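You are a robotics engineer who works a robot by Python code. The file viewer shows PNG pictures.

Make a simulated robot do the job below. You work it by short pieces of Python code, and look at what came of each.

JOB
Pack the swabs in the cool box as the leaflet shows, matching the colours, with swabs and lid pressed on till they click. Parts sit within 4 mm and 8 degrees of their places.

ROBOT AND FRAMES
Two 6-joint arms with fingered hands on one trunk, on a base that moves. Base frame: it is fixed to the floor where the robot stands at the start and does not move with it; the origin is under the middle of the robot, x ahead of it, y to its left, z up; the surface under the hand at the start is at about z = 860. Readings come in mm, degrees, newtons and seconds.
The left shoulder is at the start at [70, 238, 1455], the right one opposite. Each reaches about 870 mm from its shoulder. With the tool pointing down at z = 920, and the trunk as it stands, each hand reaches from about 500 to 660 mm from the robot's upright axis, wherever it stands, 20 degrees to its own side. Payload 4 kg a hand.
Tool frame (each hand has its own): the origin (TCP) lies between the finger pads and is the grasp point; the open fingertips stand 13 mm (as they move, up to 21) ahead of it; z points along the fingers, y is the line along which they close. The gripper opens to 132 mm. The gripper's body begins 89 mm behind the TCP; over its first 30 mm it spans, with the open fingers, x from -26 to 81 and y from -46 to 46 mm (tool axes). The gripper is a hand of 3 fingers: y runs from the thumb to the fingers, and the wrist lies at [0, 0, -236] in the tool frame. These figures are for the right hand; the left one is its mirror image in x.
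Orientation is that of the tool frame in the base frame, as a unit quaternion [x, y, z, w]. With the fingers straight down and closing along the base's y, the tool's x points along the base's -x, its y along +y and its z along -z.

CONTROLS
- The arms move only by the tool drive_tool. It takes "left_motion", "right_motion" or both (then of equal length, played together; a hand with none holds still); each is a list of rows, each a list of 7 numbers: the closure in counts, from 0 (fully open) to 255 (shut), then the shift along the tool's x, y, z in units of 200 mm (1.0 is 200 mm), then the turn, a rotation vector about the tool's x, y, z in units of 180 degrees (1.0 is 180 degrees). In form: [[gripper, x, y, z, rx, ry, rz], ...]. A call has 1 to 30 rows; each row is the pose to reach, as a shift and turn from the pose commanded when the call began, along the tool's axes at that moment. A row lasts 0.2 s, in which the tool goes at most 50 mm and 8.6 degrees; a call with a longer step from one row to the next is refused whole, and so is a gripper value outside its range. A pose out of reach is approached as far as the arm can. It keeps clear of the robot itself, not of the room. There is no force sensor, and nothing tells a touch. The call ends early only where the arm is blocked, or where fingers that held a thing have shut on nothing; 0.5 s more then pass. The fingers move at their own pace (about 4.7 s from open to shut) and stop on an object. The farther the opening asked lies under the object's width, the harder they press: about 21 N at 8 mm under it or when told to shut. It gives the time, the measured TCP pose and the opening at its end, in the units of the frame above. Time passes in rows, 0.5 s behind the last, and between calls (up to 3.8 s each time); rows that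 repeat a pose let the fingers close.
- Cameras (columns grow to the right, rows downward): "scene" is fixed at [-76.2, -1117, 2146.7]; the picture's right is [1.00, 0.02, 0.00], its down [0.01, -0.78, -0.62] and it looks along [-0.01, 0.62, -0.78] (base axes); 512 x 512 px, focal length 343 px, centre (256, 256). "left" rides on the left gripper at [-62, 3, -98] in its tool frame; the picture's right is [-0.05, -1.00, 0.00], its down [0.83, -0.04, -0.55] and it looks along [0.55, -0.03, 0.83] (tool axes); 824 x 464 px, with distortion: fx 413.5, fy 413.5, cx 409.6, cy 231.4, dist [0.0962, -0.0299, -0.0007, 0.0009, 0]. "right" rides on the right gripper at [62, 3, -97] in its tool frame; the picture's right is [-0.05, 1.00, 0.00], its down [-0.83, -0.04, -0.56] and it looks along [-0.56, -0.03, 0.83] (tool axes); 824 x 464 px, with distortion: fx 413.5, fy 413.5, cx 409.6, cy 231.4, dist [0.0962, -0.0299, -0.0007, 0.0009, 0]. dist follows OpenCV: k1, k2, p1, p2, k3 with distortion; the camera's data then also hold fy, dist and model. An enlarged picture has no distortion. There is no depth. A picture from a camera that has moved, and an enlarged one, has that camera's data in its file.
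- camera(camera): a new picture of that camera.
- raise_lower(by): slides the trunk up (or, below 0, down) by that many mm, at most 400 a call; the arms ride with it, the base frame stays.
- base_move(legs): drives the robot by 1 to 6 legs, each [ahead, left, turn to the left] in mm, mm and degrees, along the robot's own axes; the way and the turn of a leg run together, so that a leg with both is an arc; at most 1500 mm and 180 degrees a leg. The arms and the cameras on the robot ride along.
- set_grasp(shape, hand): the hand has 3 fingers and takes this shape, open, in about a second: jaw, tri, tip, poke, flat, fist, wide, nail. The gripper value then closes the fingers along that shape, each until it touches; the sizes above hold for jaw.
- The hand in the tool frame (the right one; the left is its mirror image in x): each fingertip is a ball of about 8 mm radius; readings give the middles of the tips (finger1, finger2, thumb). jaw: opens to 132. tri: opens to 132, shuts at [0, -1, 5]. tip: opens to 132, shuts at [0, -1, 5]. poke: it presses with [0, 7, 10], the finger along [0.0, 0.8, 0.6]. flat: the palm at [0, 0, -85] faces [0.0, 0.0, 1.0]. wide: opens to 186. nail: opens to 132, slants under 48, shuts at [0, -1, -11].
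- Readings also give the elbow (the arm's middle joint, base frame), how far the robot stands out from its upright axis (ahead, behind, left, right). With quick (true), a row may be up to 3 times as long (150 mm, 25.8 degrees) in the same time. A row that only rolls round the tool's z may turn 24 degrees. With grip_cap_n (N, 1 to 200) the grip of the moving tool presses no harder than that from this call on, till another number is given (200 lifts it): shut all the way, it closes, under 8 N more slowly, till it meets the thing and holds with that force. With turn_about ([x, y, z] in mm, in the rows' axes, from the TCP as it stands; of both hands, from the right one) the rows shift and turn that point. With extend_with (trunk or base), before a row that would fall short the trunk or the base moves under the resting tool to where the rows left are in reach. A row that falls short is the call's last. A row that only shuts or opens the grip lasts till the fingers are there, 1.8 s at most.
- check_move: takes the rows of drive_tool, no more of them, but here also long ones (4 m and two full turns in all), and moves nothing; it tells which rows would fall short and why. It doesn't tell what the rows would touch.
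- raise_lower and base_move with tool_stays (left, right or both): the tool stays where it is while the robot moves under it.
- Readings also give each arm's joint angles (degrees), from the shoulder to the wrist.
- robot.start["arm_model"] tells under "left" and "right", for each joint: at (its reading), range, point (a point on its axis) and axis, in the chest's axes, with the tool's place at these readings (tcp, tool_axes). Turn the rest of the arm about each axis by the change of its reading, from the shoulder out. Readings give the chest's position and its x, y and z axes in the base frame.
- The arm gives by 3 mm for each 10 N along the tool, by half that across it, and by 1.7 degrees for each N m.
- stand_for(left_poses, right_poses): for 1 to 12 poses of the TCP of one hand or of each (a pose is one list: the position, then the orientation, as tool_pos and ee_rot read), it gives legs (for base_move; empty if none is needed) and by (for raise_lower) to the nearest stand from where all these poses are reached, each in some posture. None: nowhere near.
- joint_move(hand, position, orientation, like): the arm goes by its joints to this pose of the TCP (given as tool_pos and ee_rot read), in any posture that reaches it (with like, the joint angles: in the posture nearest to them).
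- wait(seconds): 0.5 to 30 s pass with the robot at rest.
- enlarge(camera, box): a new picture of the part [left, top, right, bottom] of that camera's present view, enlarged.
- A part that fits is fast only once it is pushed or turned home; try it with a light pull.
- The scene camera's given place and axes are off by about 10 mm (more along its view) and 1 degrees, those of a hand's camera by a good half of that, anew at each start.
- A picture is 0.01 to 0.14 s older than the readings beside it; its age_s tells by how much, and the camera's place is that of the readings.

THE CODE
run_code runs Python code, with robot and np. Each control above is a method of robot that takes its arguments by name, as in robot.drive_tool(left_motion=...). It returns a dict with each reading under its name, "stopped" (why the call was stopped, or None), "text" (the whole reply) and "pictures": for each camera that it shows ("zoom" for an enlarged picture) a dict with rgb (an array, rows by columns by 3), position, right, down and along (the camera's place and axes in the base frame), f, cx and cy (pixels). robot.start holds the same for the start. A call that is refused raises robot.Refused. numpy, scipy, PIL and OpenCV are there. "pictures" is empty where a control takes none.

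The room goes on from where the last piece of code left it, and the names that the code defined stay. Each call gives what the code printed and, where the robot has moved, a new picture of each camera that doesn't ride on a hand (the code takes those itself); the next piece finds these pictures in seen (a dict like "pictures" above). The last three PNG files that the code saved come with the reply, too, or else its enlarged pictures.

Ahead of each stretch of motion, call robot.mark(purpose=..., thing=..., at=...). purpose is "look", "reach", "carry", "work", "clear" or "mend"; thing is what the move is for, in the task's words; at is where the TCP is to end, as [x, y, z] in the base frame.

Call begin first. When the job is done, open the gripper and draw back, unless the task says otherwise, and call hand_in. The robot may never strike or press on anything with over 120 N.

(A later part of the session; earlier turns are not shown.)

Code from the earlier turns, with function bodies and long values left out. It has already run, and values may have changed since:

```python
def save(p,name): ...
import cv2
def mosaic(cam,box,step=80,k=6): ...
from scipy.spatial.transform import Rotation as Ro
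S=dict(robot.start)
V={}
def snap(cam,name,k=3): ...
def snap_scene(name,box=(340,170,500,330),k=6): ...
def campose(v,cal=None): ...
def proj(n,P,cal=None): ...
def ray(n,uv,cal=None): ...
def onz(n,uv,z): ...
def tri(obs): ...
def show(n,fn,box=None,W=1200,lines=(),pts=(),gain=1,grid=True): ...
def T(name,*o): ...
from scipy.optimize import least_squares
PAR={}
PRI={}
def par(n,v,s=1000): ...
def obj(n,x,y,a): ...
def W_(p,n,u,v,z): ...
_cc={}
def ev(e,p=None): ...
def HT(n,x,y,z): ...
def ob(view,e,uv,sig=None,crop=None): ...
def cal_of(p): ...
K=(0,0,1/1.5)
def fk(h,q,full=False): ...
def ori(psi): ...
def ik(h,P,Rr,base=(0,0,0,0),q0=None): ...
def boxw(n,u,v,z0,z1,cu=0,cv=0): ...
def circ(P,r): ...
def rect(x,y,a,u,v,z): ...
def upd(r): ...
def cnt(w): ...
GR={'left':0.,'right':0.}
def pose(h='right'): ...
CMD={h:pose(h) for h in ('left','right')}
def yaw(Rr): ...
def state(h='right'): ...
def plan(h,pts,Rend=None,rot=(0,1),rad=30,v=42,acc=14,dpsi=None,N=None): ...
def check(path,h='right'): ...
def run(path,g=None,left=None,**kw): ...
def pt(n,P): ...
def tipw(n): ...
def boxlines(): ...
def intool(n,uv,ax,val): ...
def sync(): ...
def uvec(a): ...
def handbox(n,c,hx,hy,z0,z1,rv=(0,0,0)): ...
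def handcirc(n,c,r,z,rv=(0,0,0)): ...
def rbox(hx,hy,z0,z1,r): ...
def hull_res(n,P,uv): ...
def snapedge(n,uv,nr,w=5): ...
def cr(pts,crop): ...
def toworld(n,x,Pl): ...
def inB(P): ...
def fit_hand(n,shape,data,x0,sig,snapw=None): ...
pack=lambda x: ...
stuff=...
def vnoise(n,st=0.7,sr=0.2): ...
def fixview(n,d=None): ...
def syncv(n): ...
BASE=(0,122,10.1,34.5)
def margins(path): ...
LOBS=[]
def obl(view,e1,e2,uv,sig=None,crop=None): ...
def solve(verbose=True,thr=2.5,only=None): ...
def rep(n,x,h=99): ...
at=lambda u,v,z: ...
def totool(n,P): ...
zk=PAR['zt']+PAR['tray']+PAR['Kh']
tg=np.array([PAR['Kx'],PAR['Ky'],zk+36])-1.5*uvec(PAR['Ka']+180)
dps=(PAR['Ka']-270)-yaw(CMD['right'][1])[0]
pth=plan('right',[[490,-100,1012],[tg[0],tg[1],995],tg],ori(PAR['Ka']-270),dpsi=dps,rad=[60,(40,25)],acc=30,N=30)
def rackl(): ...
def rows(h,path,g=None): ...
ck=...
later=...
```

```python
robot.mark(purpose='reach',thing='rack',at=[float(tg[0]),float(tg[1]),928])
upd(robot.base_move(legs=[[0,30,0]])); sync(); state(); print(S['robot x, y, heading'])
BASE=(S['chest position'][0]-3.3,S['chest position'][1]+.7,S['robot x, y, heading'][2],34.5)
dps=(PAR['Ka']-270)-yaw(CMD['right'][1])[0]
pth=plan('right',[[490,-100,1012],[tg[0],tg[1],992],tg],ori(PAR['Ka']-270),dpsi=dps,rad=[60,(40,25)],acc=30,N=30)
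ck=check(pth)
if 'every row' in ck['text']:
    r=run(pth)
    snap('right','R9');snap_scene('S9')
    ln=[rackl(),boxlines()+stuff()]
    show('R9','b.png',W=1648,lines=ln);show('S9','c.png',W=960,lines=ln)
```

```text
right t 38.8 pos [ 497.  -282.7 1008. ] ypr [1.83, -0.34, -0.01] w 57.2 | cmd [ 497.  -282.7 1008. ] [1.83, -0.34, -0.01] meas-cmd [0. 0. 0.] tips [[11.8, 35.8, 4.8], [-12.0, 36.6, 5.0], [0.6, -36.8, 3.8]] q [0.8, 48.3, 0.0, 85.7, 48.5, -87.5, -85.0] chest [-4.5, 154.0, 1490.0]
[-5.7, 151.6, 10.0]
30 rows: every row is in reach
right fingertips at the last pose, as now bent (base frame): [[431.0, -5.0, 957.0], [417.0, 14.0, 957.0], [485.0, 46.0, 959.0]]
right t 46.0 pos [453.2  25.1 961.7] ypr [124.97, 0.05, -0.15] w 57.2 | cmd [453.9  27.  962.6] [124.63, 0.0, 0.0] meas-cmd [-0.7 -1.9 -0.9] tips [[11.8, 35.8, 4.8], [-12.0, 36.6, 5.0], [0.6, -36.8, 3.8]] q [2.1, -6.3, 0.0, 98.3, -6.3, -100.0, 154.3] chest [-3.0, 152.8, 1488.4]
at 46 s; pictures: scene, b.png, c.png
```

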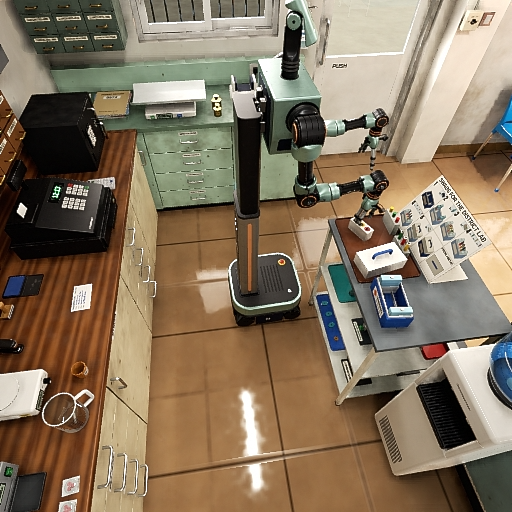

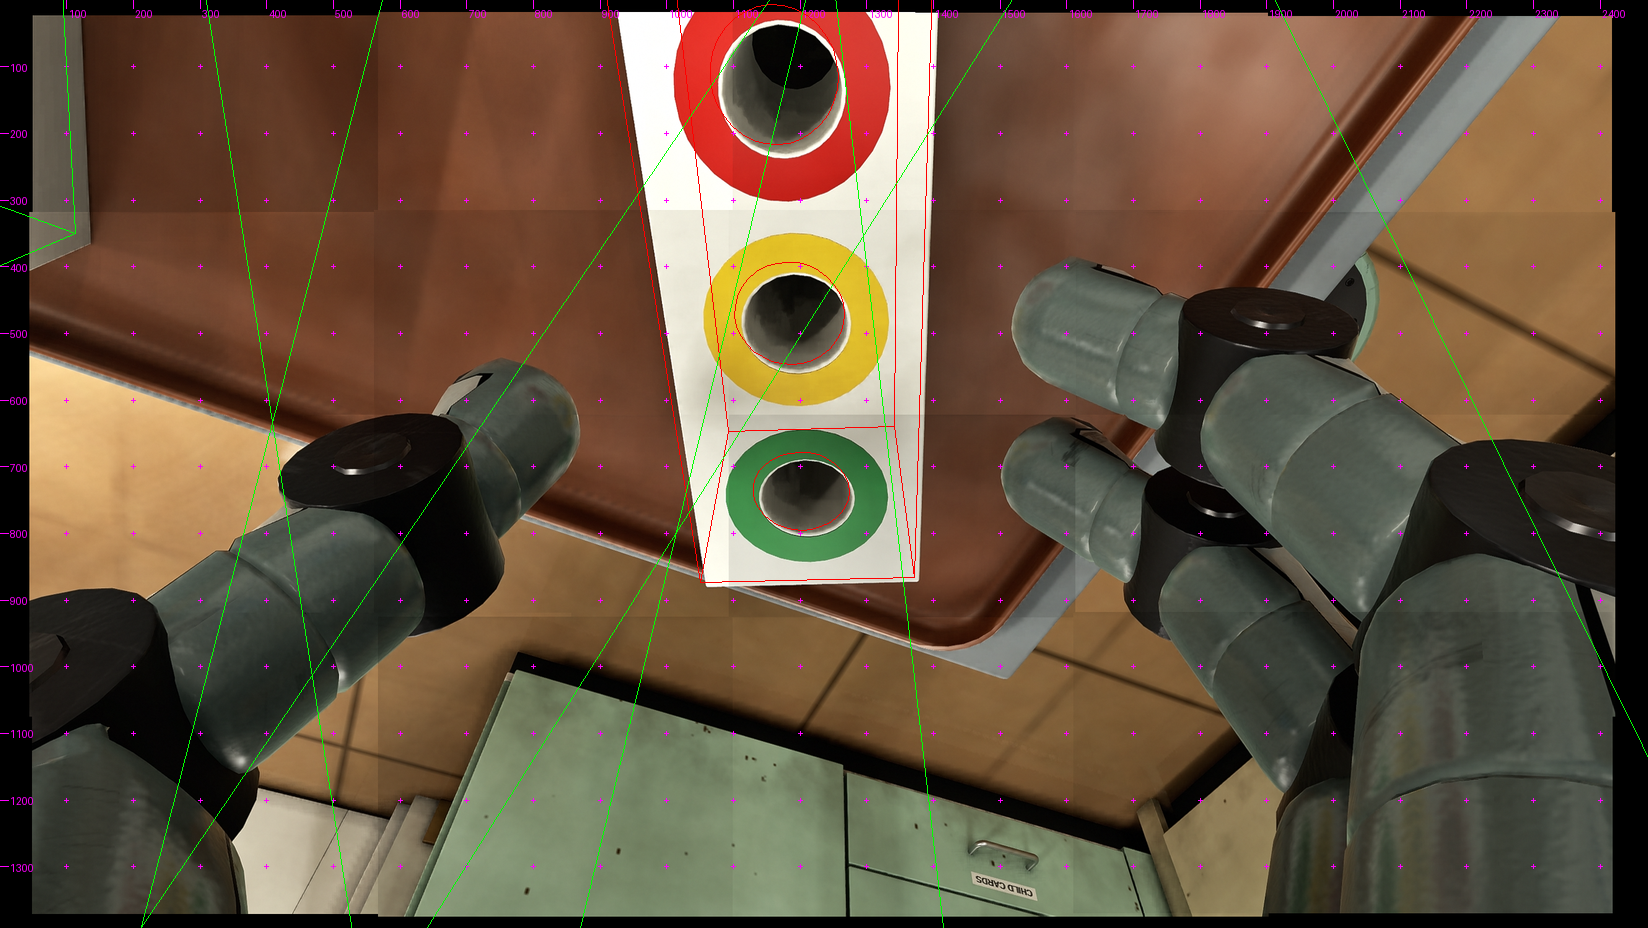

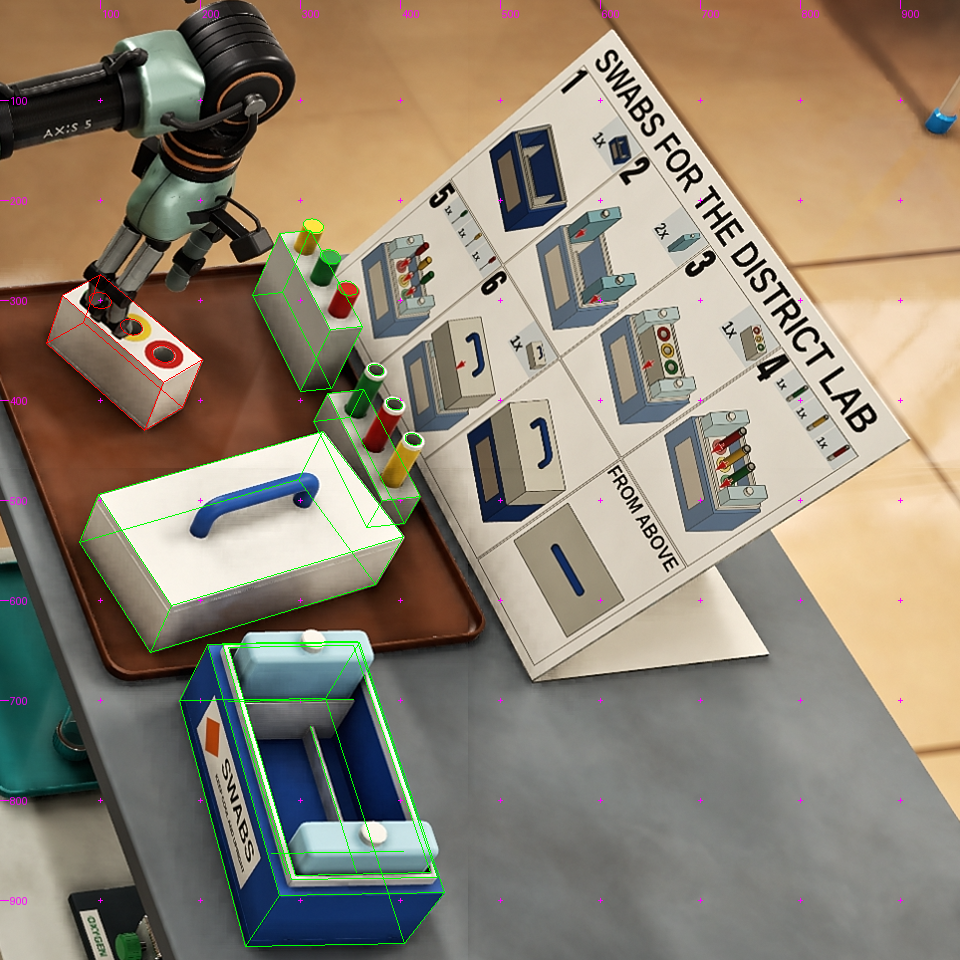

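```python
def cmask(n,col):
    hsv=cv2.cvtColor(cv2.GaussianBlur(V[n]['rgb'],(0,0),1.0),cv2.COLOR_RGB2HSV); h,s=hsv[...,0].astype(int),hsv[...,1]
    m={'R':(h<8)|(h>170),'Y':(h>19)&(h<33),'G':(h>50)&(h<80)}[col]
    return (m&(s>{'R':110,'Y':110,'G':70}[col])).astype(np.uint8)
def circfit(P,r=None):
    f=lambda x:np.linalg.norm(P[:,:2]-x[:2],axis=1)-(r or x[2])
    q=least_squares(f,[*P[:,:2].mean(0),r or 10],loss='cauchy',f_scale=0.15); return q.x,q.fun
def edgecirc(n,Cn,r,w=10,arc=None,fixr=False,it=2):
    Cn=np.array(Cn,float)
    for i in range(it):
        a=np.linspace(*(np.radians(arc) if arc else (0,2*np.pi)),48,endpoint=False); dd=np.c_[np.cos(a),np.sin(a),0*a]
        uv=proj(n,Cn+r*dd); tn=proj(n,Cn+r*dd+.01*np.c_[-dd[:,1],dd[:,0],0*a])-uv; nr=np.c_[tn[:,1],-tn[:,0]]; nr/=np.linalg.norm(nr,axis=1)[:,None]
        Hh,Ww=V[n]['rgb'].shape[:2]; ok=(uv[:,0]>70)&(uv[:,0]<Ww-70)&(uv[:,1]>40)&(uv[:,1]<Hh-40)
        e=snapedge(n,uv[ok],nr[ok],w if i==0 else max(3,w//3)); P=np.array([onz(n,p,Cn[2]) for p in e]); x,f=circfit(P,r if fixr else None); Cn[:2]=x[:2]; r=r if fixr else x[2]
    return Cn,r,float(np.median(np.abs(f)))
zk=PAR['zt']+PAR['tray']+PAR['Kh']; vnoise('R9')
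for e,uv in [("W('K',0,-Kp,zt+tray+Kh)",(782,92)),("W('K',0,0,zt+tray+Kh)",(797,325)),("W('K',0,Kp,zt+tray+Kh)",(807,499))]:
    Cn,rr,q=edgecirc('R9',onz('R9',np.array(uv)*1.5,zk),15.6); print(Cn,rr,q,proj('R9',Cn)/1.5); ob('R9',e,proj('R9',Cn),sig=1)
for e,uv in [("W('K',Ku,Kv,zt+tray+Kh)",(706,587)),("W('K',-Ku,Kv,zt+tray+Kh)",(919,581)),("W('S',-Su,Sv,zt+tray)",(91,244))]: ob('R9',e,uv,crop=K)
solve(); n=fixview('R9'); zk=PAR['zt']+PAR['tray']+PAR['Kh']
print(totool(n,W_(PAR,'K',0,0,zk)))
show(n,'a.png',box=(950,0,1420,330),lines=[[circ(W_(PAR,'K',0,-PAR['Kp'],zk),rr) for rr in (8.7,15.6)]+[circ(W_(PAR,'K',0,-PAR['Kp'],zk-56),8.7)]])
```

```text
[471.2  -2.2 926.6] 15.293316489358059 0.02287022799174565 [782.1  92.5]
[451.   27.  926.6] 15.340179219901234 0.027550198975515805 [796.2 324.9]
[430.7  56.3 926.6] 15.37278649934405 0.03944309598903839 [806.9 499.3]
rms 0.5505776076610248
  big S0 W('S',-Su,-Sv,zt+tray+Sh) [-2.6  0.3]
  big R4 W('B',Ru-Rt,Rv-Rt,zt+Rh) [ 7.  -1.2]
scene0=4.8±3.2, scene1=1.9±3.0, scene2=-11.6±3.2, scene3=-0.9±0.1, scene4=0.8±0.1, scene5=0.2±0.1, left0=4.8±1.0, left1=-0.2±1.1, left2=3.9±1.1, left3=0.3±0.2, left4=0.4±0.2, left5=0.2±0.2, right0=3.7±0.4, right1=3.3±0.6, right2=7.9±0.9, right3=0.2±0.1, right4=-0.0±0.1, right5=-0.5±0.1, zt=862.8±1.1, tray=4.6±0.6, Bx=502.9±0.6, By=-391.2±0.6, Ba=1.7±0.1, Bu=54.8±0.2, Bv=99.7±0.2, Bh=74.4±0.6, Ru=48.3±0.2, Rv=93.5±0.3, Rh=84.1±0.5, Rt=3.3±0.2, Pv=60.7±0.3, Ph=59.0±0.6, Lu=24.5±0.2, Lh=26.4±0.7, Dx=494.8±0.4, Dy=-141.0±0.4, Da=19.3±0.1, Du=99.4±0.2, Dv=54.8±0.2, Dh=60.7±0.3, Kx=452.0±0.5, Ky=26.7±0.5, Ka=34.6±0.1, Ku=21.8±0.1, Kv=57.7±0.2, Kh=59.1±0.3, Kp=35.9±0.2, Sx=610.7±0.5, Sy=67.8±0.6, Sa=8.3±0.2, Su=13.7±0.1, Sv=55.5±0.2, Sh=75.2±0.4, Sp=35.9±0.2, St=101.0±0.4, Tx=631.5±0.4, Ty=-75.1±0.5, Ta=8.2±0.2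, Tu=15.6±0.2, Tv=55.7±0.2, Th=35.2±0.4, Tp=35.9±0.2, Tt=83.5±0.3, Ix=571.5±0.5, Iy=23.3±0.5, Ia=11.0±1.0, Jx=654.7±0.4, Jy=-174.9±0.5, Ja=7.5±1.0, Ic=104.9±0.4, Ex=505.4±0.4, Ey=-168.8±0.5, Ea=19.3±0.2, Hu=45.0±1000.0, Hh=22.0±1000.0, Fl=10.5±0.8
R9 corrected tcp [453.8  24.9 962.3] shift [ 0.6 -0.2  0.6] ypr [124.89, 0.09, -0.23]
[-2.6  0.5 35.8]
at 46 s; pictures: a.png
```

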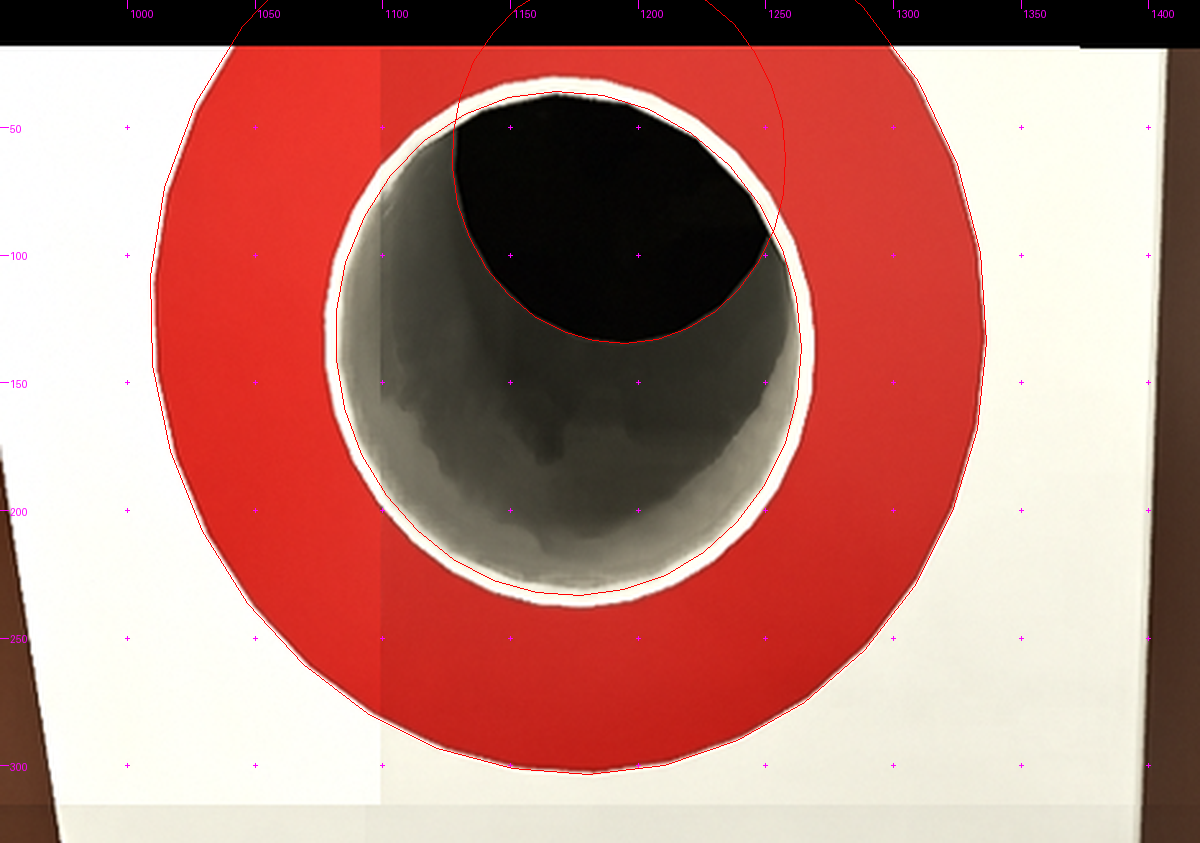

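```python
for k_,v_,s_ in (('Bv',100,.15),('Bu',55,.15),('Kp',36,.06),('Sp',36,.06),('Tp',36,.06)): PRI[k_]=(v_,s_)
solve(); n=fixview('R9'); zk=PAR['zt']+PAR['tray']+PAR['Kh']
syncv(n)
tg=np.array([PAR['Kx'],PAR['Ky'],zk+0.8])-1.2*uvec(PAR['Ka']+180)
pth=plan('right',[tg+[0,0,18],tg],ori(PAR['Ka']-270-0.2),rot=(0,.5),v=18,acc=9)
r=run(pth+[pth[-1]],[GR['right']]*len(pth)+[cnt(33)])
snap('right','R10')
ln=[rackl(),tipw('R10')]
show('R10','b.png',W=1648,lines=ln)
```

```text
rms 0.5560321856722463
  big S0 W('S',-Su,-Sv,zt+tray+Sh) [-2.6  0.2]
  big R4 W('B',Ru-Rt,Rv-Rt,zt+Rh) [ 6.9 -1.2]
scene0=3.8±3.1, scene1=1.8±3.0, scene2=-14.2±2.4, scene3=-0.9±0.1, scene4=0.8±0.1, scene5=0.2±0.1, left0=4.5±0.9, left1=-0.5±1.1, left2=3.7±1.1, left3=0.3±0.2, left4=0.4±0.2, left5=0.2±0.2, right0=3.5±0.4, right1=3.2±0.6, right2=7.8±0.9, right3=0.2±0.1, right4=-0.0±0.1, right5=-0.5±0.1, zt=862.4±1.1, tray=4.7±0.6, Bx=502.9±0.6, By=-391.6±0.5, Ba=1.7±0.1, Bu=54.9±0.1, Bv=99.9±0.1, Bh=74.4±0.5, Ru=48.3±0.2, Rv=93.6±0.2, Rh=84.2±0.5, Rt=3.3±0.2, Pv=60.8±0.2, Ph=59.0±0.6, Lu=24.5±0.2, Lh=26.4±0.7, Dx=494.7±0.4, Dy=-141.0±0.4, Da=19.3±0.1, Du=99.5±0.2, Dv=54.8±0.1, Dh=60.8±0.3, Kx=451.9±0.4, Ky=27.0±0.4, Ka=34.6±0.1, Ku=21.9±0.1, Kv=57.8±0.1, Kh=59.2±0.3, Kp=36.0±0.1, Sx=610.8±0.5, Sy=68.1±0.5, Sa=8.4±0.2, Su=13.7±0.1, Sv=55.6±0.2, Sh=75.4±0.4, Sp=36.0±0.1, St=101.2±0.4, Tx=631.7±0.4, Ty=-75.0±0.5, Ta=8.2±0.2, Tu=15.6±0.2, Tv=55.8±0.2, Th=35.3±0.4, Tp=36.0±0.1, Tt=83.6±0.3, Ix=571.6±0.5, Iy=23.5±0.5, Ia=11.0±1.0, Jx=654.9±0.4, Jy=-175.0±0.5, Ja=7.5±1.0, Ic=105.1±0.4, Ex=505.3±0.4, Ey=-168.8±0.5, Ea=19.3±0.2, Hu=45.0±1000.0, Hh=22.0±1000.0, Fl=10.4±0.8
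R9 corrected tcp [453.5  25.1 962.3] shift [ 0.3 -0.   0.6] ypr [124.89, 0.06, -0.22]
right t 48.1 pos [453.3  27.6 927.2] ypr [124.2, -0.35, 0.32] w 40.8 | cmd [452.9  27.7 927.1] [124.39, 0.0, 0.0] meas-cmd [ 0.4 -0.1  0.1] tips [[11.9, 28.0, 5.3], [-12.1, 28.1, 5.2], [-0.1, -27.9, 3.2]] q [2.4, -5.9, 0.0, 91.7, -5.8, -94.3, 155.6] chest [-2.6, 152.8, 1488.4]
at 48 s; pictures: scene, b.png
```

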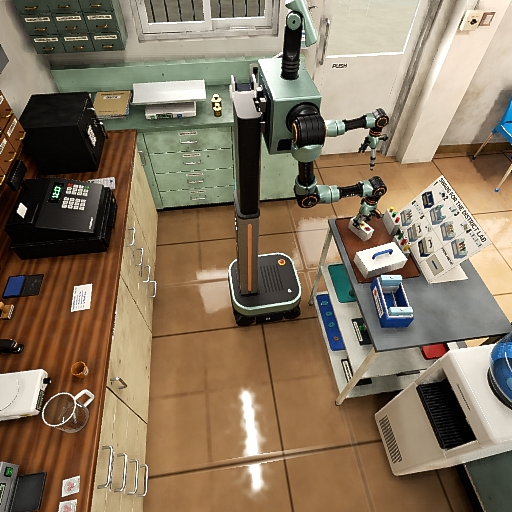

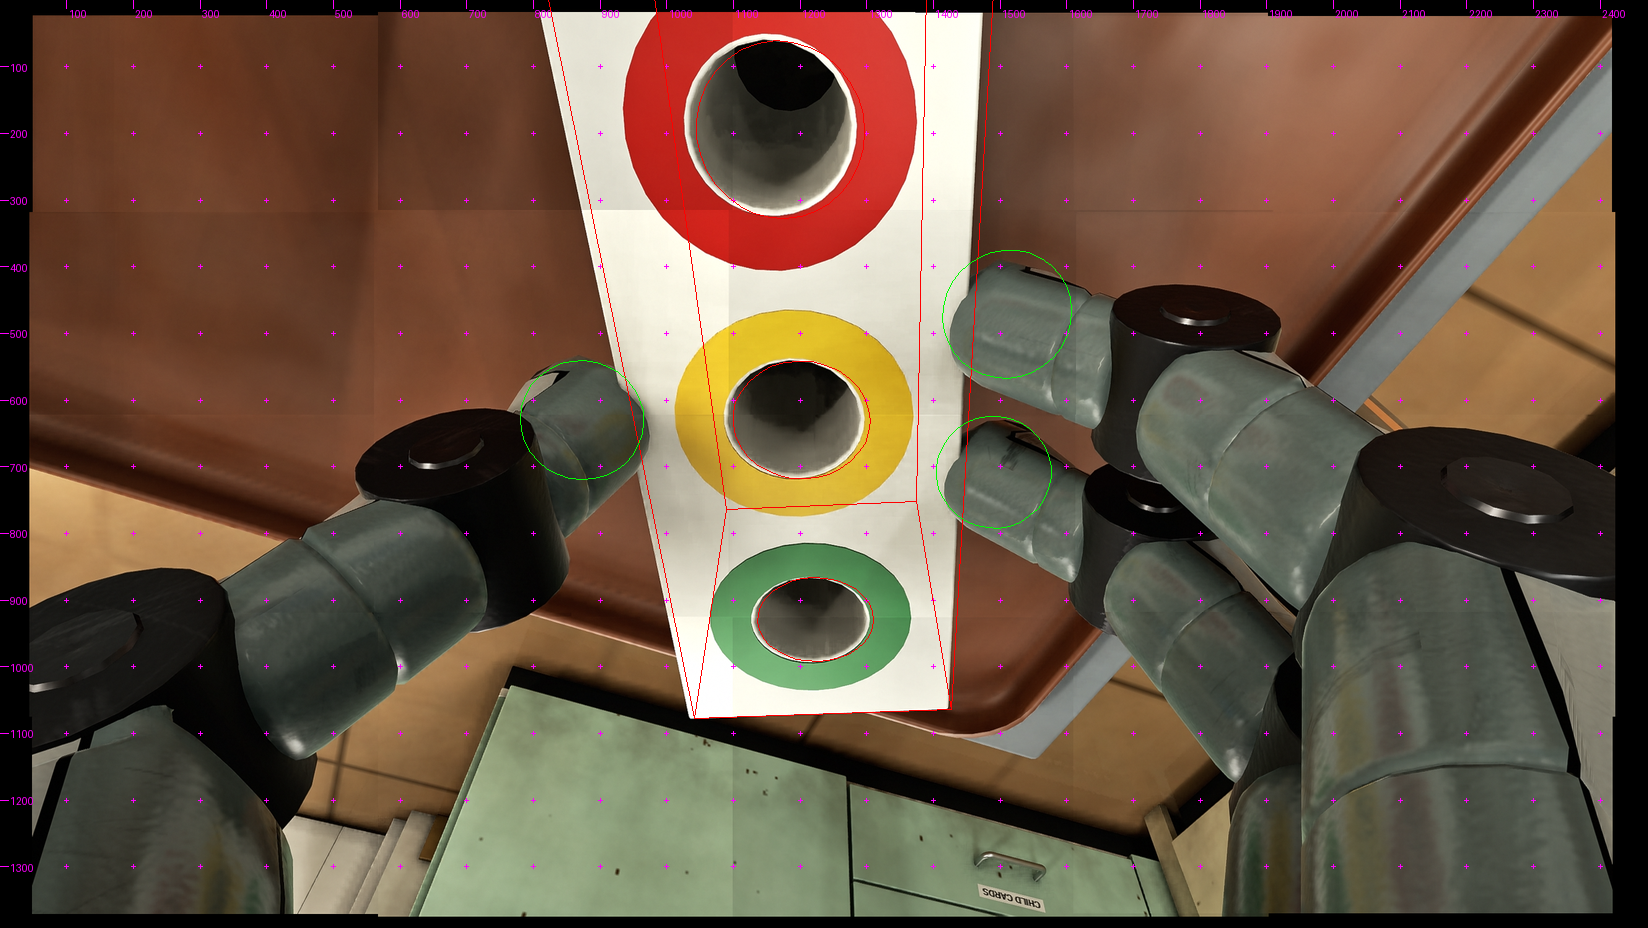

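```python
p0=CMD['right'][0]
tg=W_(PAR,'B',-0.8,0,1044)
pth=plan('right',[[p0[0],p0[1],1005],[555,-90,1052],[560,-250,1056],[tg[0],tg[1],1054],tg],ori(PAR['Ba']-90-0.2),rot=(0.08,0.95),rad=[(45,50),60,60,(25,9)],acc=14)
print(margins(pth)); ck=check(pth)
if 'every row' in ck['text']:
    robot.mark(purpose='carry',thing='rack',at=[float(tg[0]),float(tg[1]),944])
    r=run(pth)
    snap('right','R11');snap_scene('S11')
    ln=[handbox('R11',(0,0.5,0.8),57.8,21.9,0,59.2),boxlines()]
    show('R11','b.png',W=1648,lines=ln[1:]);show('S11','c.png',box=(150,560,560,960),lines=ln)
```

```text
[16.6, 16.7, 11.4, 7.1, 5.5, 5.1, 5.0, 5.2, 5.7, 6.3, 7.2, 8.3, 9.5, 10.8, 12.2, 13.8, 15.4, 17.3, 19.4, 21.9, 24.8, 27.5, 29.6, 30.2]
24 rows: every row is in reach
right fingertips at the last pose, as now bent (base frame): [[529.0, -380.0, 1038.0], [530.0, -404.0, 1038.0], [473.0, -393.0, 1040.0]]
right t 54.1 pos [ 500.9 -393.8 1043.1] ypr [-88.95, -0.08, -0.41] w 40.7 | cmd [ 502.1 -391.6 1044. ] [-88.49, 0.0, 0.0] meas-cmd [-1.2 -2.2 -0.9] tips [[11.9, 28.0, 5.3], [-12.1, 28.1, 5.2], [0.1, -27.1, 2.9]] q [3.3, 59.5, 0.0, 71.9, 59.8, -84.3, -6.7] chest [-2.2, 149.5, 1489.5]
at 54 s; pictures: scene, b.png, c.png
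```

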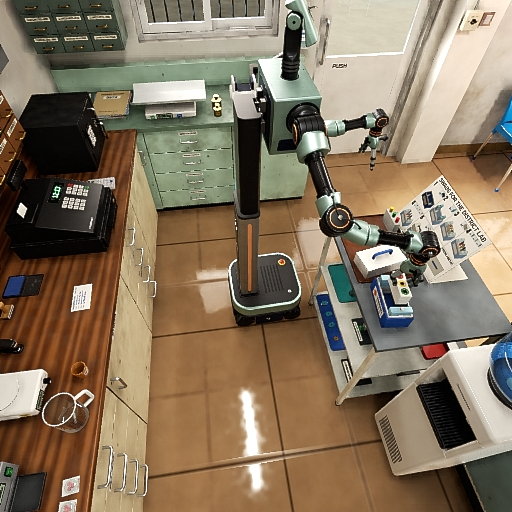

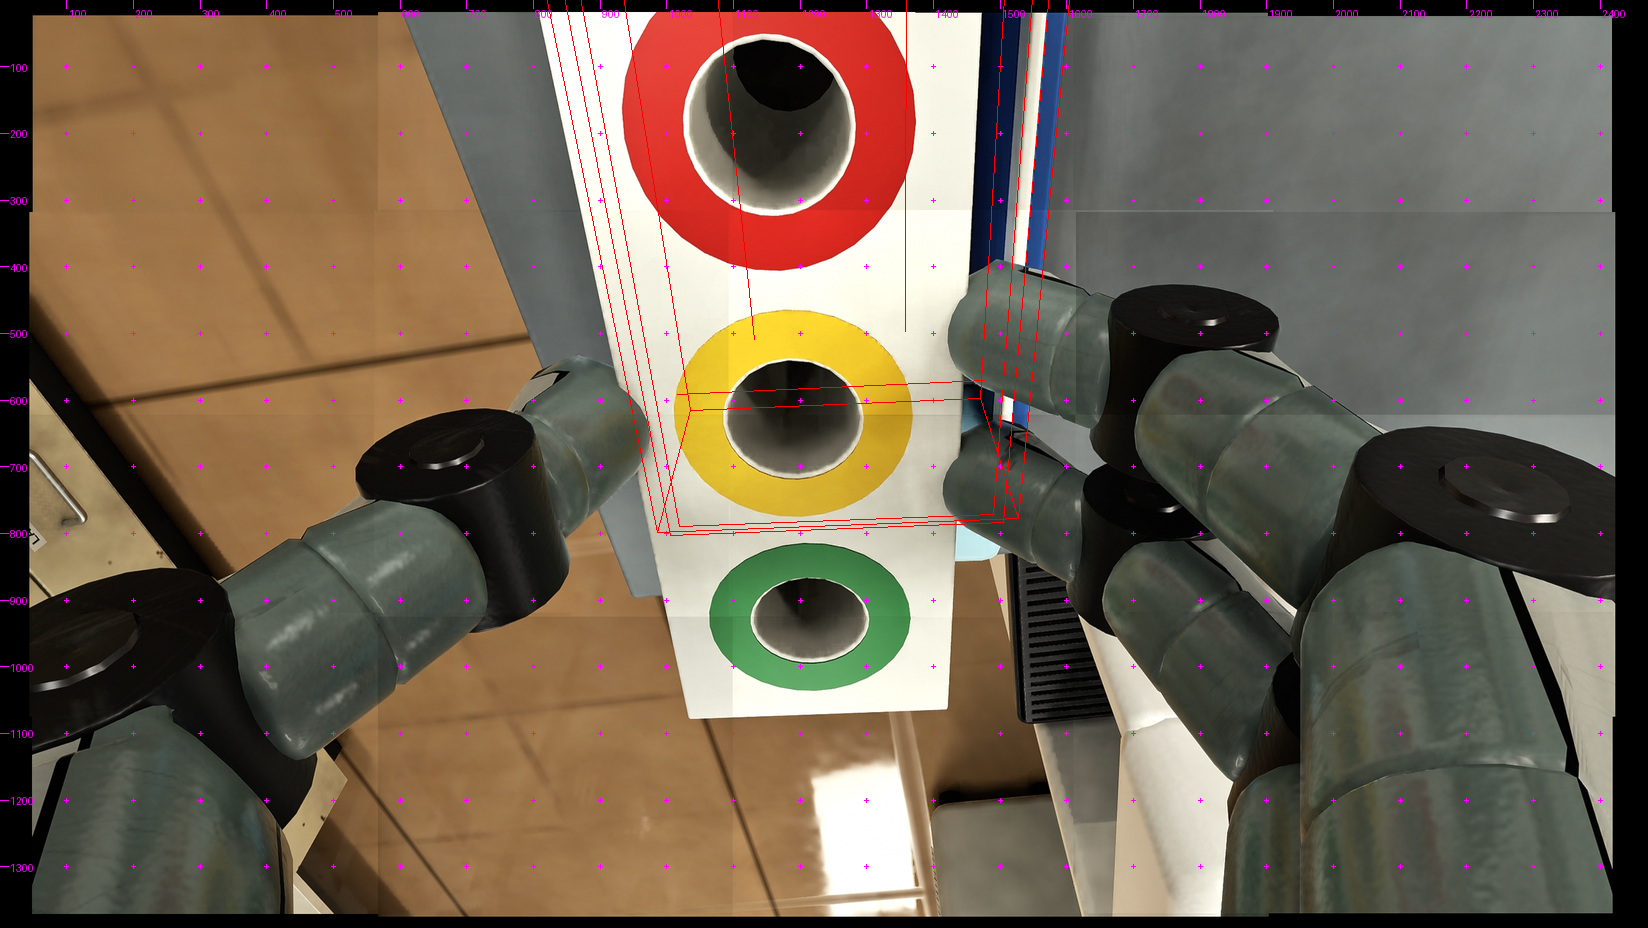

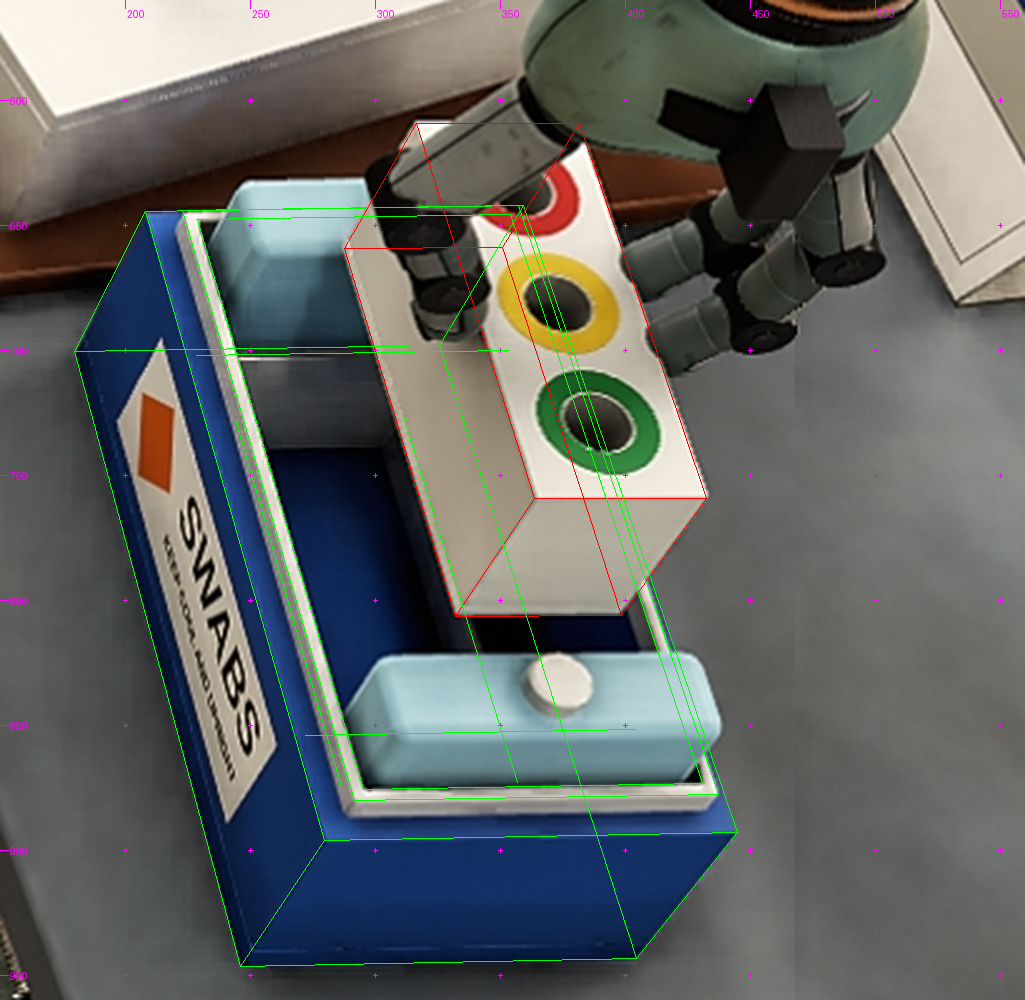

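```python
def Fp(p,n,u,v,w): return np.array([p[n+'_x'],p[n+'_y'],p[n+'_z']])+Ro.from_euler('ZYX',[p[n+'_a'],p[n+'_b'],p[n+'_c']],degrees=True).apply([u,v,w])
def ev(e,p=None):
    p=p or PAR
    if e not in _cc: _cc[e]=compile(e,'e','eval')
    return np.array(eval(_cc[e],{'W':lambda n,u,v,z:W_(p,n,u,v,z),'F':lambda *a:Fp(p,*a),'np':np,'HT':lambda *a:HT(*a)},p),float)
def free(n,P,a,st=1000):
    for c_,x in zip('xyza',[*P,a]): par(f'{n}_{c_}',x)
    par(n+'_b',0,st);par(n+'_c',0,st)
def rackobs(nm,rv,zt_):
    for e,uv in [(f"F('{nm}',0,Kp,0)",(770,132)),(f"F('{nm}',0,0,0)",(793,422)),(f"F('{nm}',0,-Kp,0)",(810,622))]:
        Cn,rr,q=edgecirc(rv,onz(rv,np.array(uv)*1.5,zt_),15.4,w=14); print(Cn,rr,q); ob(rv,e,proj(rv,Cn),sig=1)
    for e,uv in [(f"F('{nm}',-Ku,-Kv,0)",(689,719)),(f"F('{nm}',Ku,-Kv,0)",(948,710))]: ob(rv,e,uv,crop=K,sig=1.5)
free('k1',[501,-394,1042],1); vnoise('R11'); rackobs('k1','R11',1042.3)
for k_ in (0,-1):
    Cn,rr,q=edgecirc('S11',Fp(PAR,'k1',0,36*k_,0),15.4,w=3); print(Cn,rr,q); ob('S11',f"F('k1',0,{k_}*Kp,0)",proj('S11',Cn),sig=0.3)
c11=(150,560,2.5)
for e,uv in [("F('k1',-Ku,-Kv,0)",(534,499)),("F('k1',Ku,-Kv,0)",(709,497)),("F('k1',-Ku,-Kv,-Kh)",(456,617)),("F('k1',Ku,-Kv,-Kh)",(623,614)),("F('k1',-Ku,Kv,0)",(415,121))]: ob('S11',e,uv,crop=c11)
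def autoline(n,e1,e2,ts,w=6,sig=None):
    P1,P2=ev(e1),ev(e2); uv=proj(n,np.array([P1+(P2-P1)*t for t in ts])); d=proj(n,P1+(P2-P1)*(ts[0]+.01))-uv[0]; d/=np.linalg.norm(d)
    e=snapedge(n,uv,[np.array([d[1],-d[0]])]*len(ts),w)
    for p_ in e: obl(n.rstrip('c'),e1,e2,p_,sig=sig)
    return e
for uv in [(1066,20),(1041,265),(1029,410)]: obl('R11',"W('B',Bu,-Bv,zt+Bh)","W('B',Bu,Bv,zt+Bh)",snapedge('R11',[np.array(uv)*1.5],[np.array([1.,0])],5)[0])
solve(verbose=False,only=['k1_','R11_']); n=fixview('R11')
print('top',inB(Fp(PAR,'k1',0,0,0)),'foot',inB(Fp(PAR,'k1',0,0,-59.2)),[round(PAR['k1_'+c_],2) for c_ in 'abc'],'in tool',totool(n,Fp(PAR,'k1',0,0,0)))
```

```text
[ 499.5 -355.9 1042.3] 15.60717589986288 0.01844738582123462
[ 500.6 -392.1 1042.3] 15.614051830474416 0.03557902977672889
[ 501.6 -428.2 1042.3] 15.619318435189486 0.058437155117904815
[ 501.9 -392.6 1042. ] 15.462280682000182 0.10986431826686172
[ 502.9 -428.7 1042. ] 15.40037972357023 0.07214150217695803
rms 0.5613134278827673
  big S0 W('S',-Su,-Sv,zt+tray+Sh) [-2.6  0.2]
  big R4 W('B',Ru-Rt,Rv-Rt,zt+Rh) [ 6.9 -1.2]
R11 corrected tcp [ 501.4 -395.6 1043.3] shift [ 0.5 -1.8  0.2] ypr [-88.96, -0.26, -0.45]
top [  -1.8   -1.9 1043.2] foot [ -2.3  -1.7 984. ] [1.61, 0.48, 0.22] in tool [ 2.1 -0.3  0.1]
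at 54 s; pictures: none, as the robot has not moved
```

```python
syncv(n); p0,Rc=CMD['right']; eu,evv=uvec(PAR['Ba']),uvec(PAR['Ba']+90)
Rn=Ro.from_euler('z',PAR['Ba'],degrees=True)*Ro.from_euler('ZYX',[PAR['k1_'+c_] for c_ in 'abc'],degrees=True).inv()*Rc
tg=p0+1.9*eu+1.1*evv+[0,0,-58]
r=run(plan('right',[tg+[0,0,40],tg],Rn,rot=(0,.4),v=20,acc=9))
snap('right','R12');snap_scene('S12')
show('R12','b.png',W=1648,lines=[boxlines()]);show('S12','c.png',box=(220,620,480,900))
```

```text
right t 55.8 pos [ 503.5 -389.9  984.3] ypr [-88.87, 0.16, 0.16] w 40.7 | cmd [ 503.3 -394.4  985.3] [-88.85, -0.47, 0.03] meas-cmd [ 0.2  4.5 -1. ] tips [[11.9, 28.0, 5.3], [-12.1, 28.1, 5.2], [0.1, -27.1, 2.9]] q [7.1, 51.4, 0.0, 63.1, 52.1, -80.0, -12.2] chest [-2.1, 149.5, 1489.5]
at 56 s; pictures: scene, b.png, c.png
```

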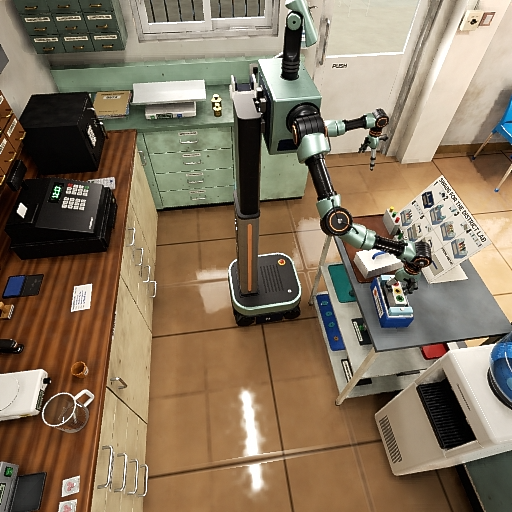

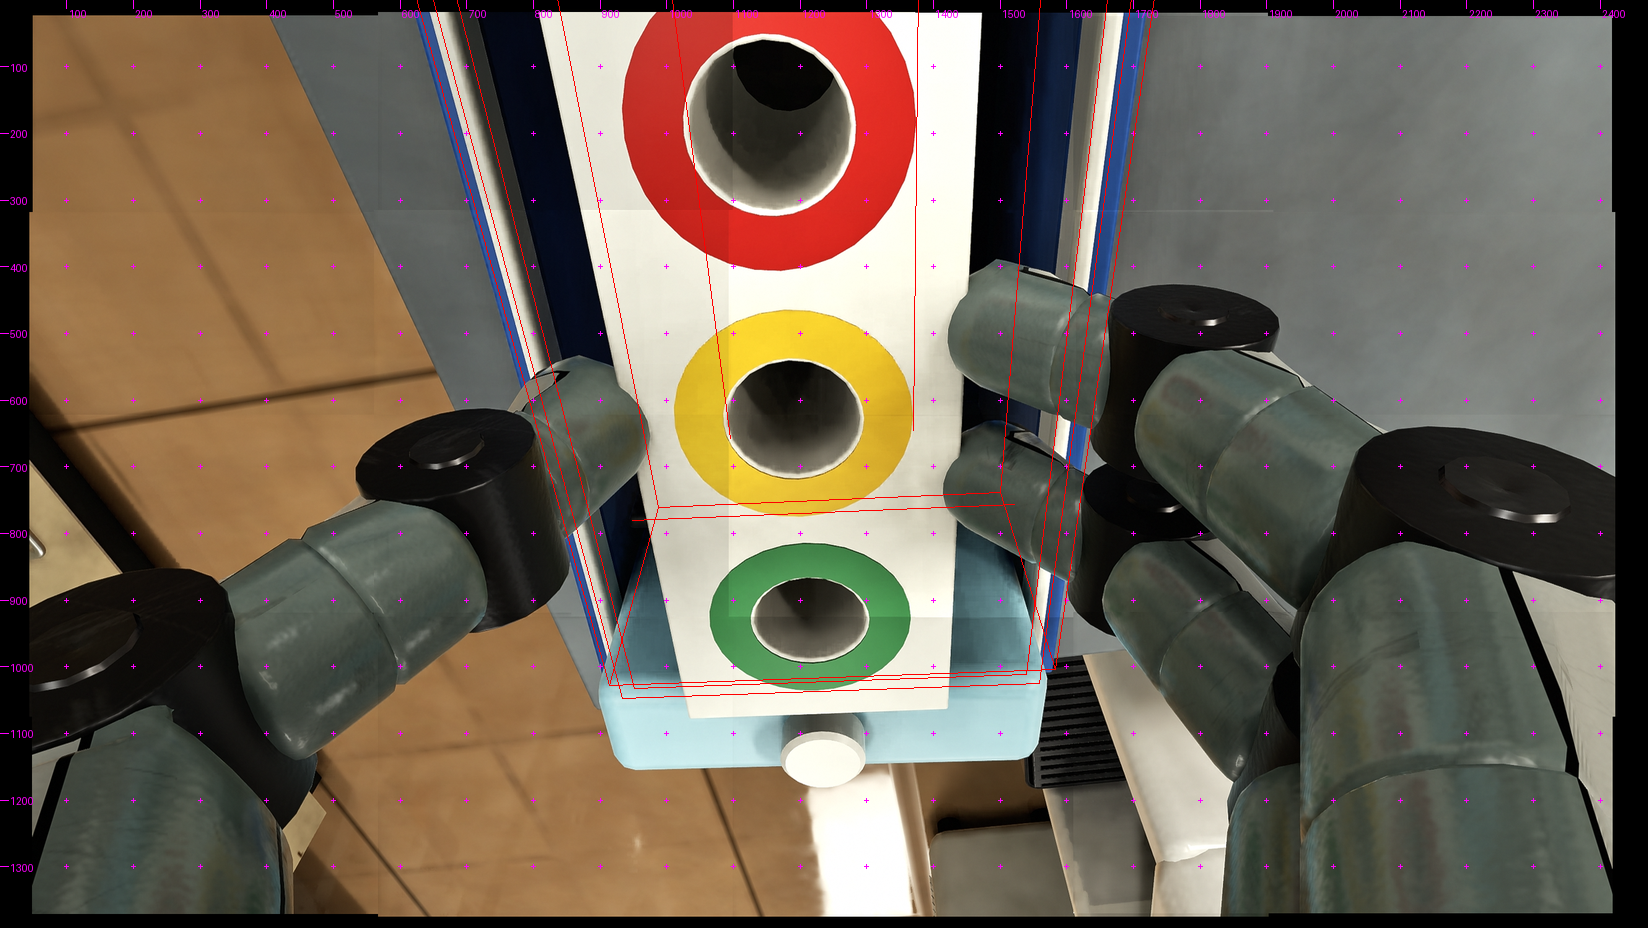

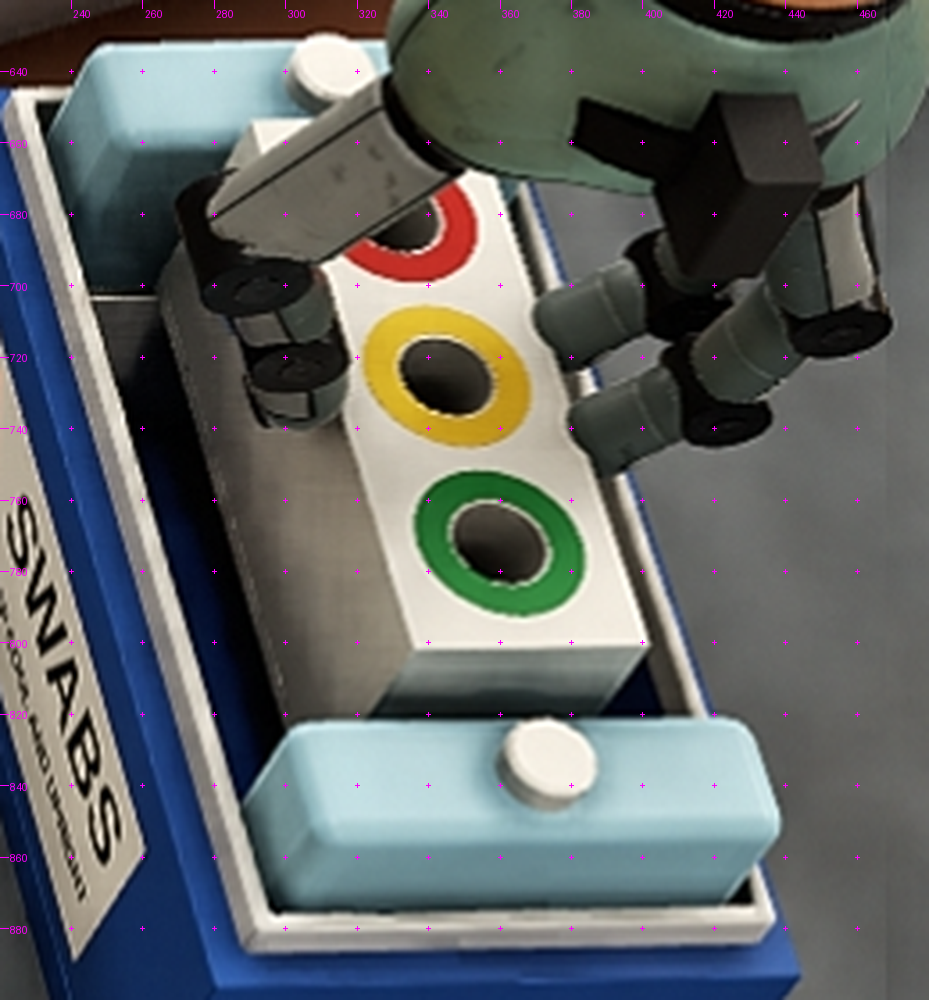

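```python
def rackfit(nm,rv,sv,P0,cor):
    free(nm,P0,1.6); vnoise(rv); rackobs(nm,rv,P0[2])
    for k_ in (0,-1):
        Cn,rr,q=edgecirc(sv,Fp(PAR,nm,0,36*k_,0),15.4,w=4); print(Cn,rr,q); ob(sv,f"F('{nm}',0,{k_}*Kp,0)",proj(sv,Cn),sig=0.3)
    for e,uv in cor: ob(sv,f"F('{nm}',{e})",uv)
    autoline(rv,"W('B',Bu,-Bv,zt+Bh)","W('B',Bu,Bv,zt+Bh)",[.55,.68],w=12); autoline(rv,"W('B',-Bu,-Bv,zt+Bh)","W('B',-Bu,Bv,zt+Bh)",[.1,.5,.68],w=12)
    solve(verbose=False,only=[nm+'_',rv+'_']); n=fixview(rv)
    print('top',inB(Fp(PAR,nm,0,0,0)),'foot',inB(Fp(PAR,nm,0,0,-59.2)),[round(PAR[nm+'_'+c_],2) for c_ in 'abc'],'in tool',totool(n,Fp(PAR,nm,0,0,0)))
c12=(220,620,1000/280)
rackfit('k2','R12','S12',[503.5,-389,984.5],[(e,cr([uv],c12)[0]) for e,uv in [('-Ku,-Kv,0',(415,647)),('Ku,-Kv,0',(651,645)),('-Ku,Kv,0',(252,119)),('-Ku,Kv,-Kh',(157,298))]])
snap_scene('S12b',box=(375,270,455,350))
print(edgecirc('S12b',Fp(PAR,'k2',0,0,0),15.4,w=4),edgecirc('S12',Fp(PAR,'k2',0,0,0),15.4,w=4))
print(robot.camera(camera='right')['pictures']['right']['position'],V['R12']['pos'])
```

```text
[ 501.1 -354.2  984.5] 15.586140866617377 0.019114623519238094
[ 502.2 -390.3  984.5] 15.554837331889589 0.023005425228403986
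[ 503.3 -426.1  984.5] 15.518089559597898 0.03173235877101366
[ 503.3 -390.2  984.5] 15.476465051530036 0.02650141597890876
[ 504.3 -426.3  984.5] 15.392457051028202 0.014221553779303342
rms 0.5908283883716879
  big S0 W('S',-Su,-Sv,zt+tray+Sh) [-2.6  0.2]
  big R4 W('B',Ru-Rt,Rv-Rt,zt+Rh) [ 6.9 -1.2]
  big S12 F('k2',-Ku,Kv,-Kh) [-0.1 -2.7]
R12 corrected tcp [ 503.4 -391.5  987. ] shift [-0.1 -1.6  2.7] ypr [-88.93, 0.02, 0.24]
top [ -0.8  -0.2 987. ] foot [ -0.8  -0.3 927.8] [1.64, 0.04, -0.07] in tool [-0.3 -1.3 -0. ]
(array([ 502.1, -391.8,  987. ]), np.float64(15.42340231394387), 0.0465896034780231) (array([ 502.1, -391.8,  987. ]), np.float64(15.419039017412409), 0.009264099767000822)
[ 503.9 -328.5 1082.6] [ 503.9 -328.5 1082.6]
at 56 s; pictures: 369_zoom.png
```

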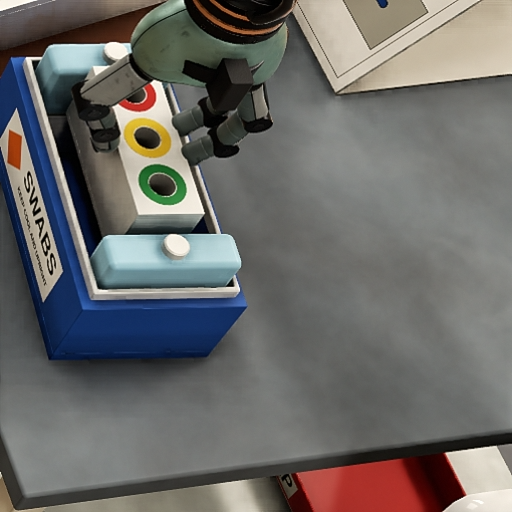

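```python
ts=[];rs=[]
for k_,v in V.items():
    if v['cam']=='right' and not k_.endswith('c'):
        Rt=Ro.from_quat(v['tq']); t=Rt.inv().apply(v['pos']-v['tp']); rr=Rt.inv()*Ro.from_matrix(v['R']); ts.append(t); rs.append(rr)
        print(k_,t,np.round(np.degrees((rr*rs[0].inv()).as_rotvec()),2).tolist(),np.round([PAR.get(f'{k_}_{i}',0) for i in range(6)],2).tolist())
TC=np.mean(ts,0); RC=Ro.concatenate(rs).mean(); print(TC,np.std(ts,0))
for o in LOBS[-5:]: print(o[3]/1.5)
```

```text
R0 [ 61.5   3.  -97. ] [0.0, 0.0, 0.0] [-0.1, -0.14, 0.05, 0.01, -0.09, 0.05]
R1 [ 63.    2.5 -97.1] [-0.06, 0.15, 0.01] [1.76, -0.27, -0.3, 0.05, 0.04, -0.03]
R2 [ 63.8   3.7 -97.8] [0.05, 0.19, 0.16] [-0.0, 0.42, 0.68, 0.08, 0.19, -0.01]
R3 [ 63.6   3.9 -96.7] [0.03, 0.22, 0.02] [0, 0, 0, 0, 0, 0]
R4 [ 62.8   3.3 -97.2] [-0.09, 0.23, 0.06] [0.27, 0.09, 0.06, -0.12, 0.02, 0.03]
R5 [ 62.8   3.9 -98.1] [-0.03, 0.22, 0.09] [0, 0, 0, 0, 0, 0]
R6 [ 62.9   3.1 -97.4] [-0.02, 0.29, 0.08] [-0.61, -0.22, 0.81, -0.07, -0.03, -0.11]
R7 [ 62.2   4.7 -95.5] [0.09, 0.18, -0.07] [-0.55, 0.08, -0.45, 0.08, -0.01, -0.04]
R9 [ 61.5   4.4 -96.8] [0.03, 0.13, 0.18] [-0.09, 0.15, -0.58, 0.01, -0.1, 0.03]
R10 [ 62.2   3.5 -97.1] [0.03, 0.16, -0.03] [0, 0, 0, 0, 0, 0]
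R11 [ 63.7   2.5 -97.4] [-0.15, 0.29, -0.01] [0.65, 1.23, 0.78, -0.18, -0.03, -0.01]
R12 [ 61.7   1.9 -98.1] [0.09, 0.24, 0.01] [-0.15, 2.54, -1.4, -0.13, 0.03, 0.1]
[ 62.6   3.4 -97.2] [0.8 0.8 0.7]
[1116.5  221.1]
[1140.6   53.1]
[598.5 626. ]
[510.6 306.6]
[451.8  93.1]
at 56 s; pictures: none, as the robot has not moved
```

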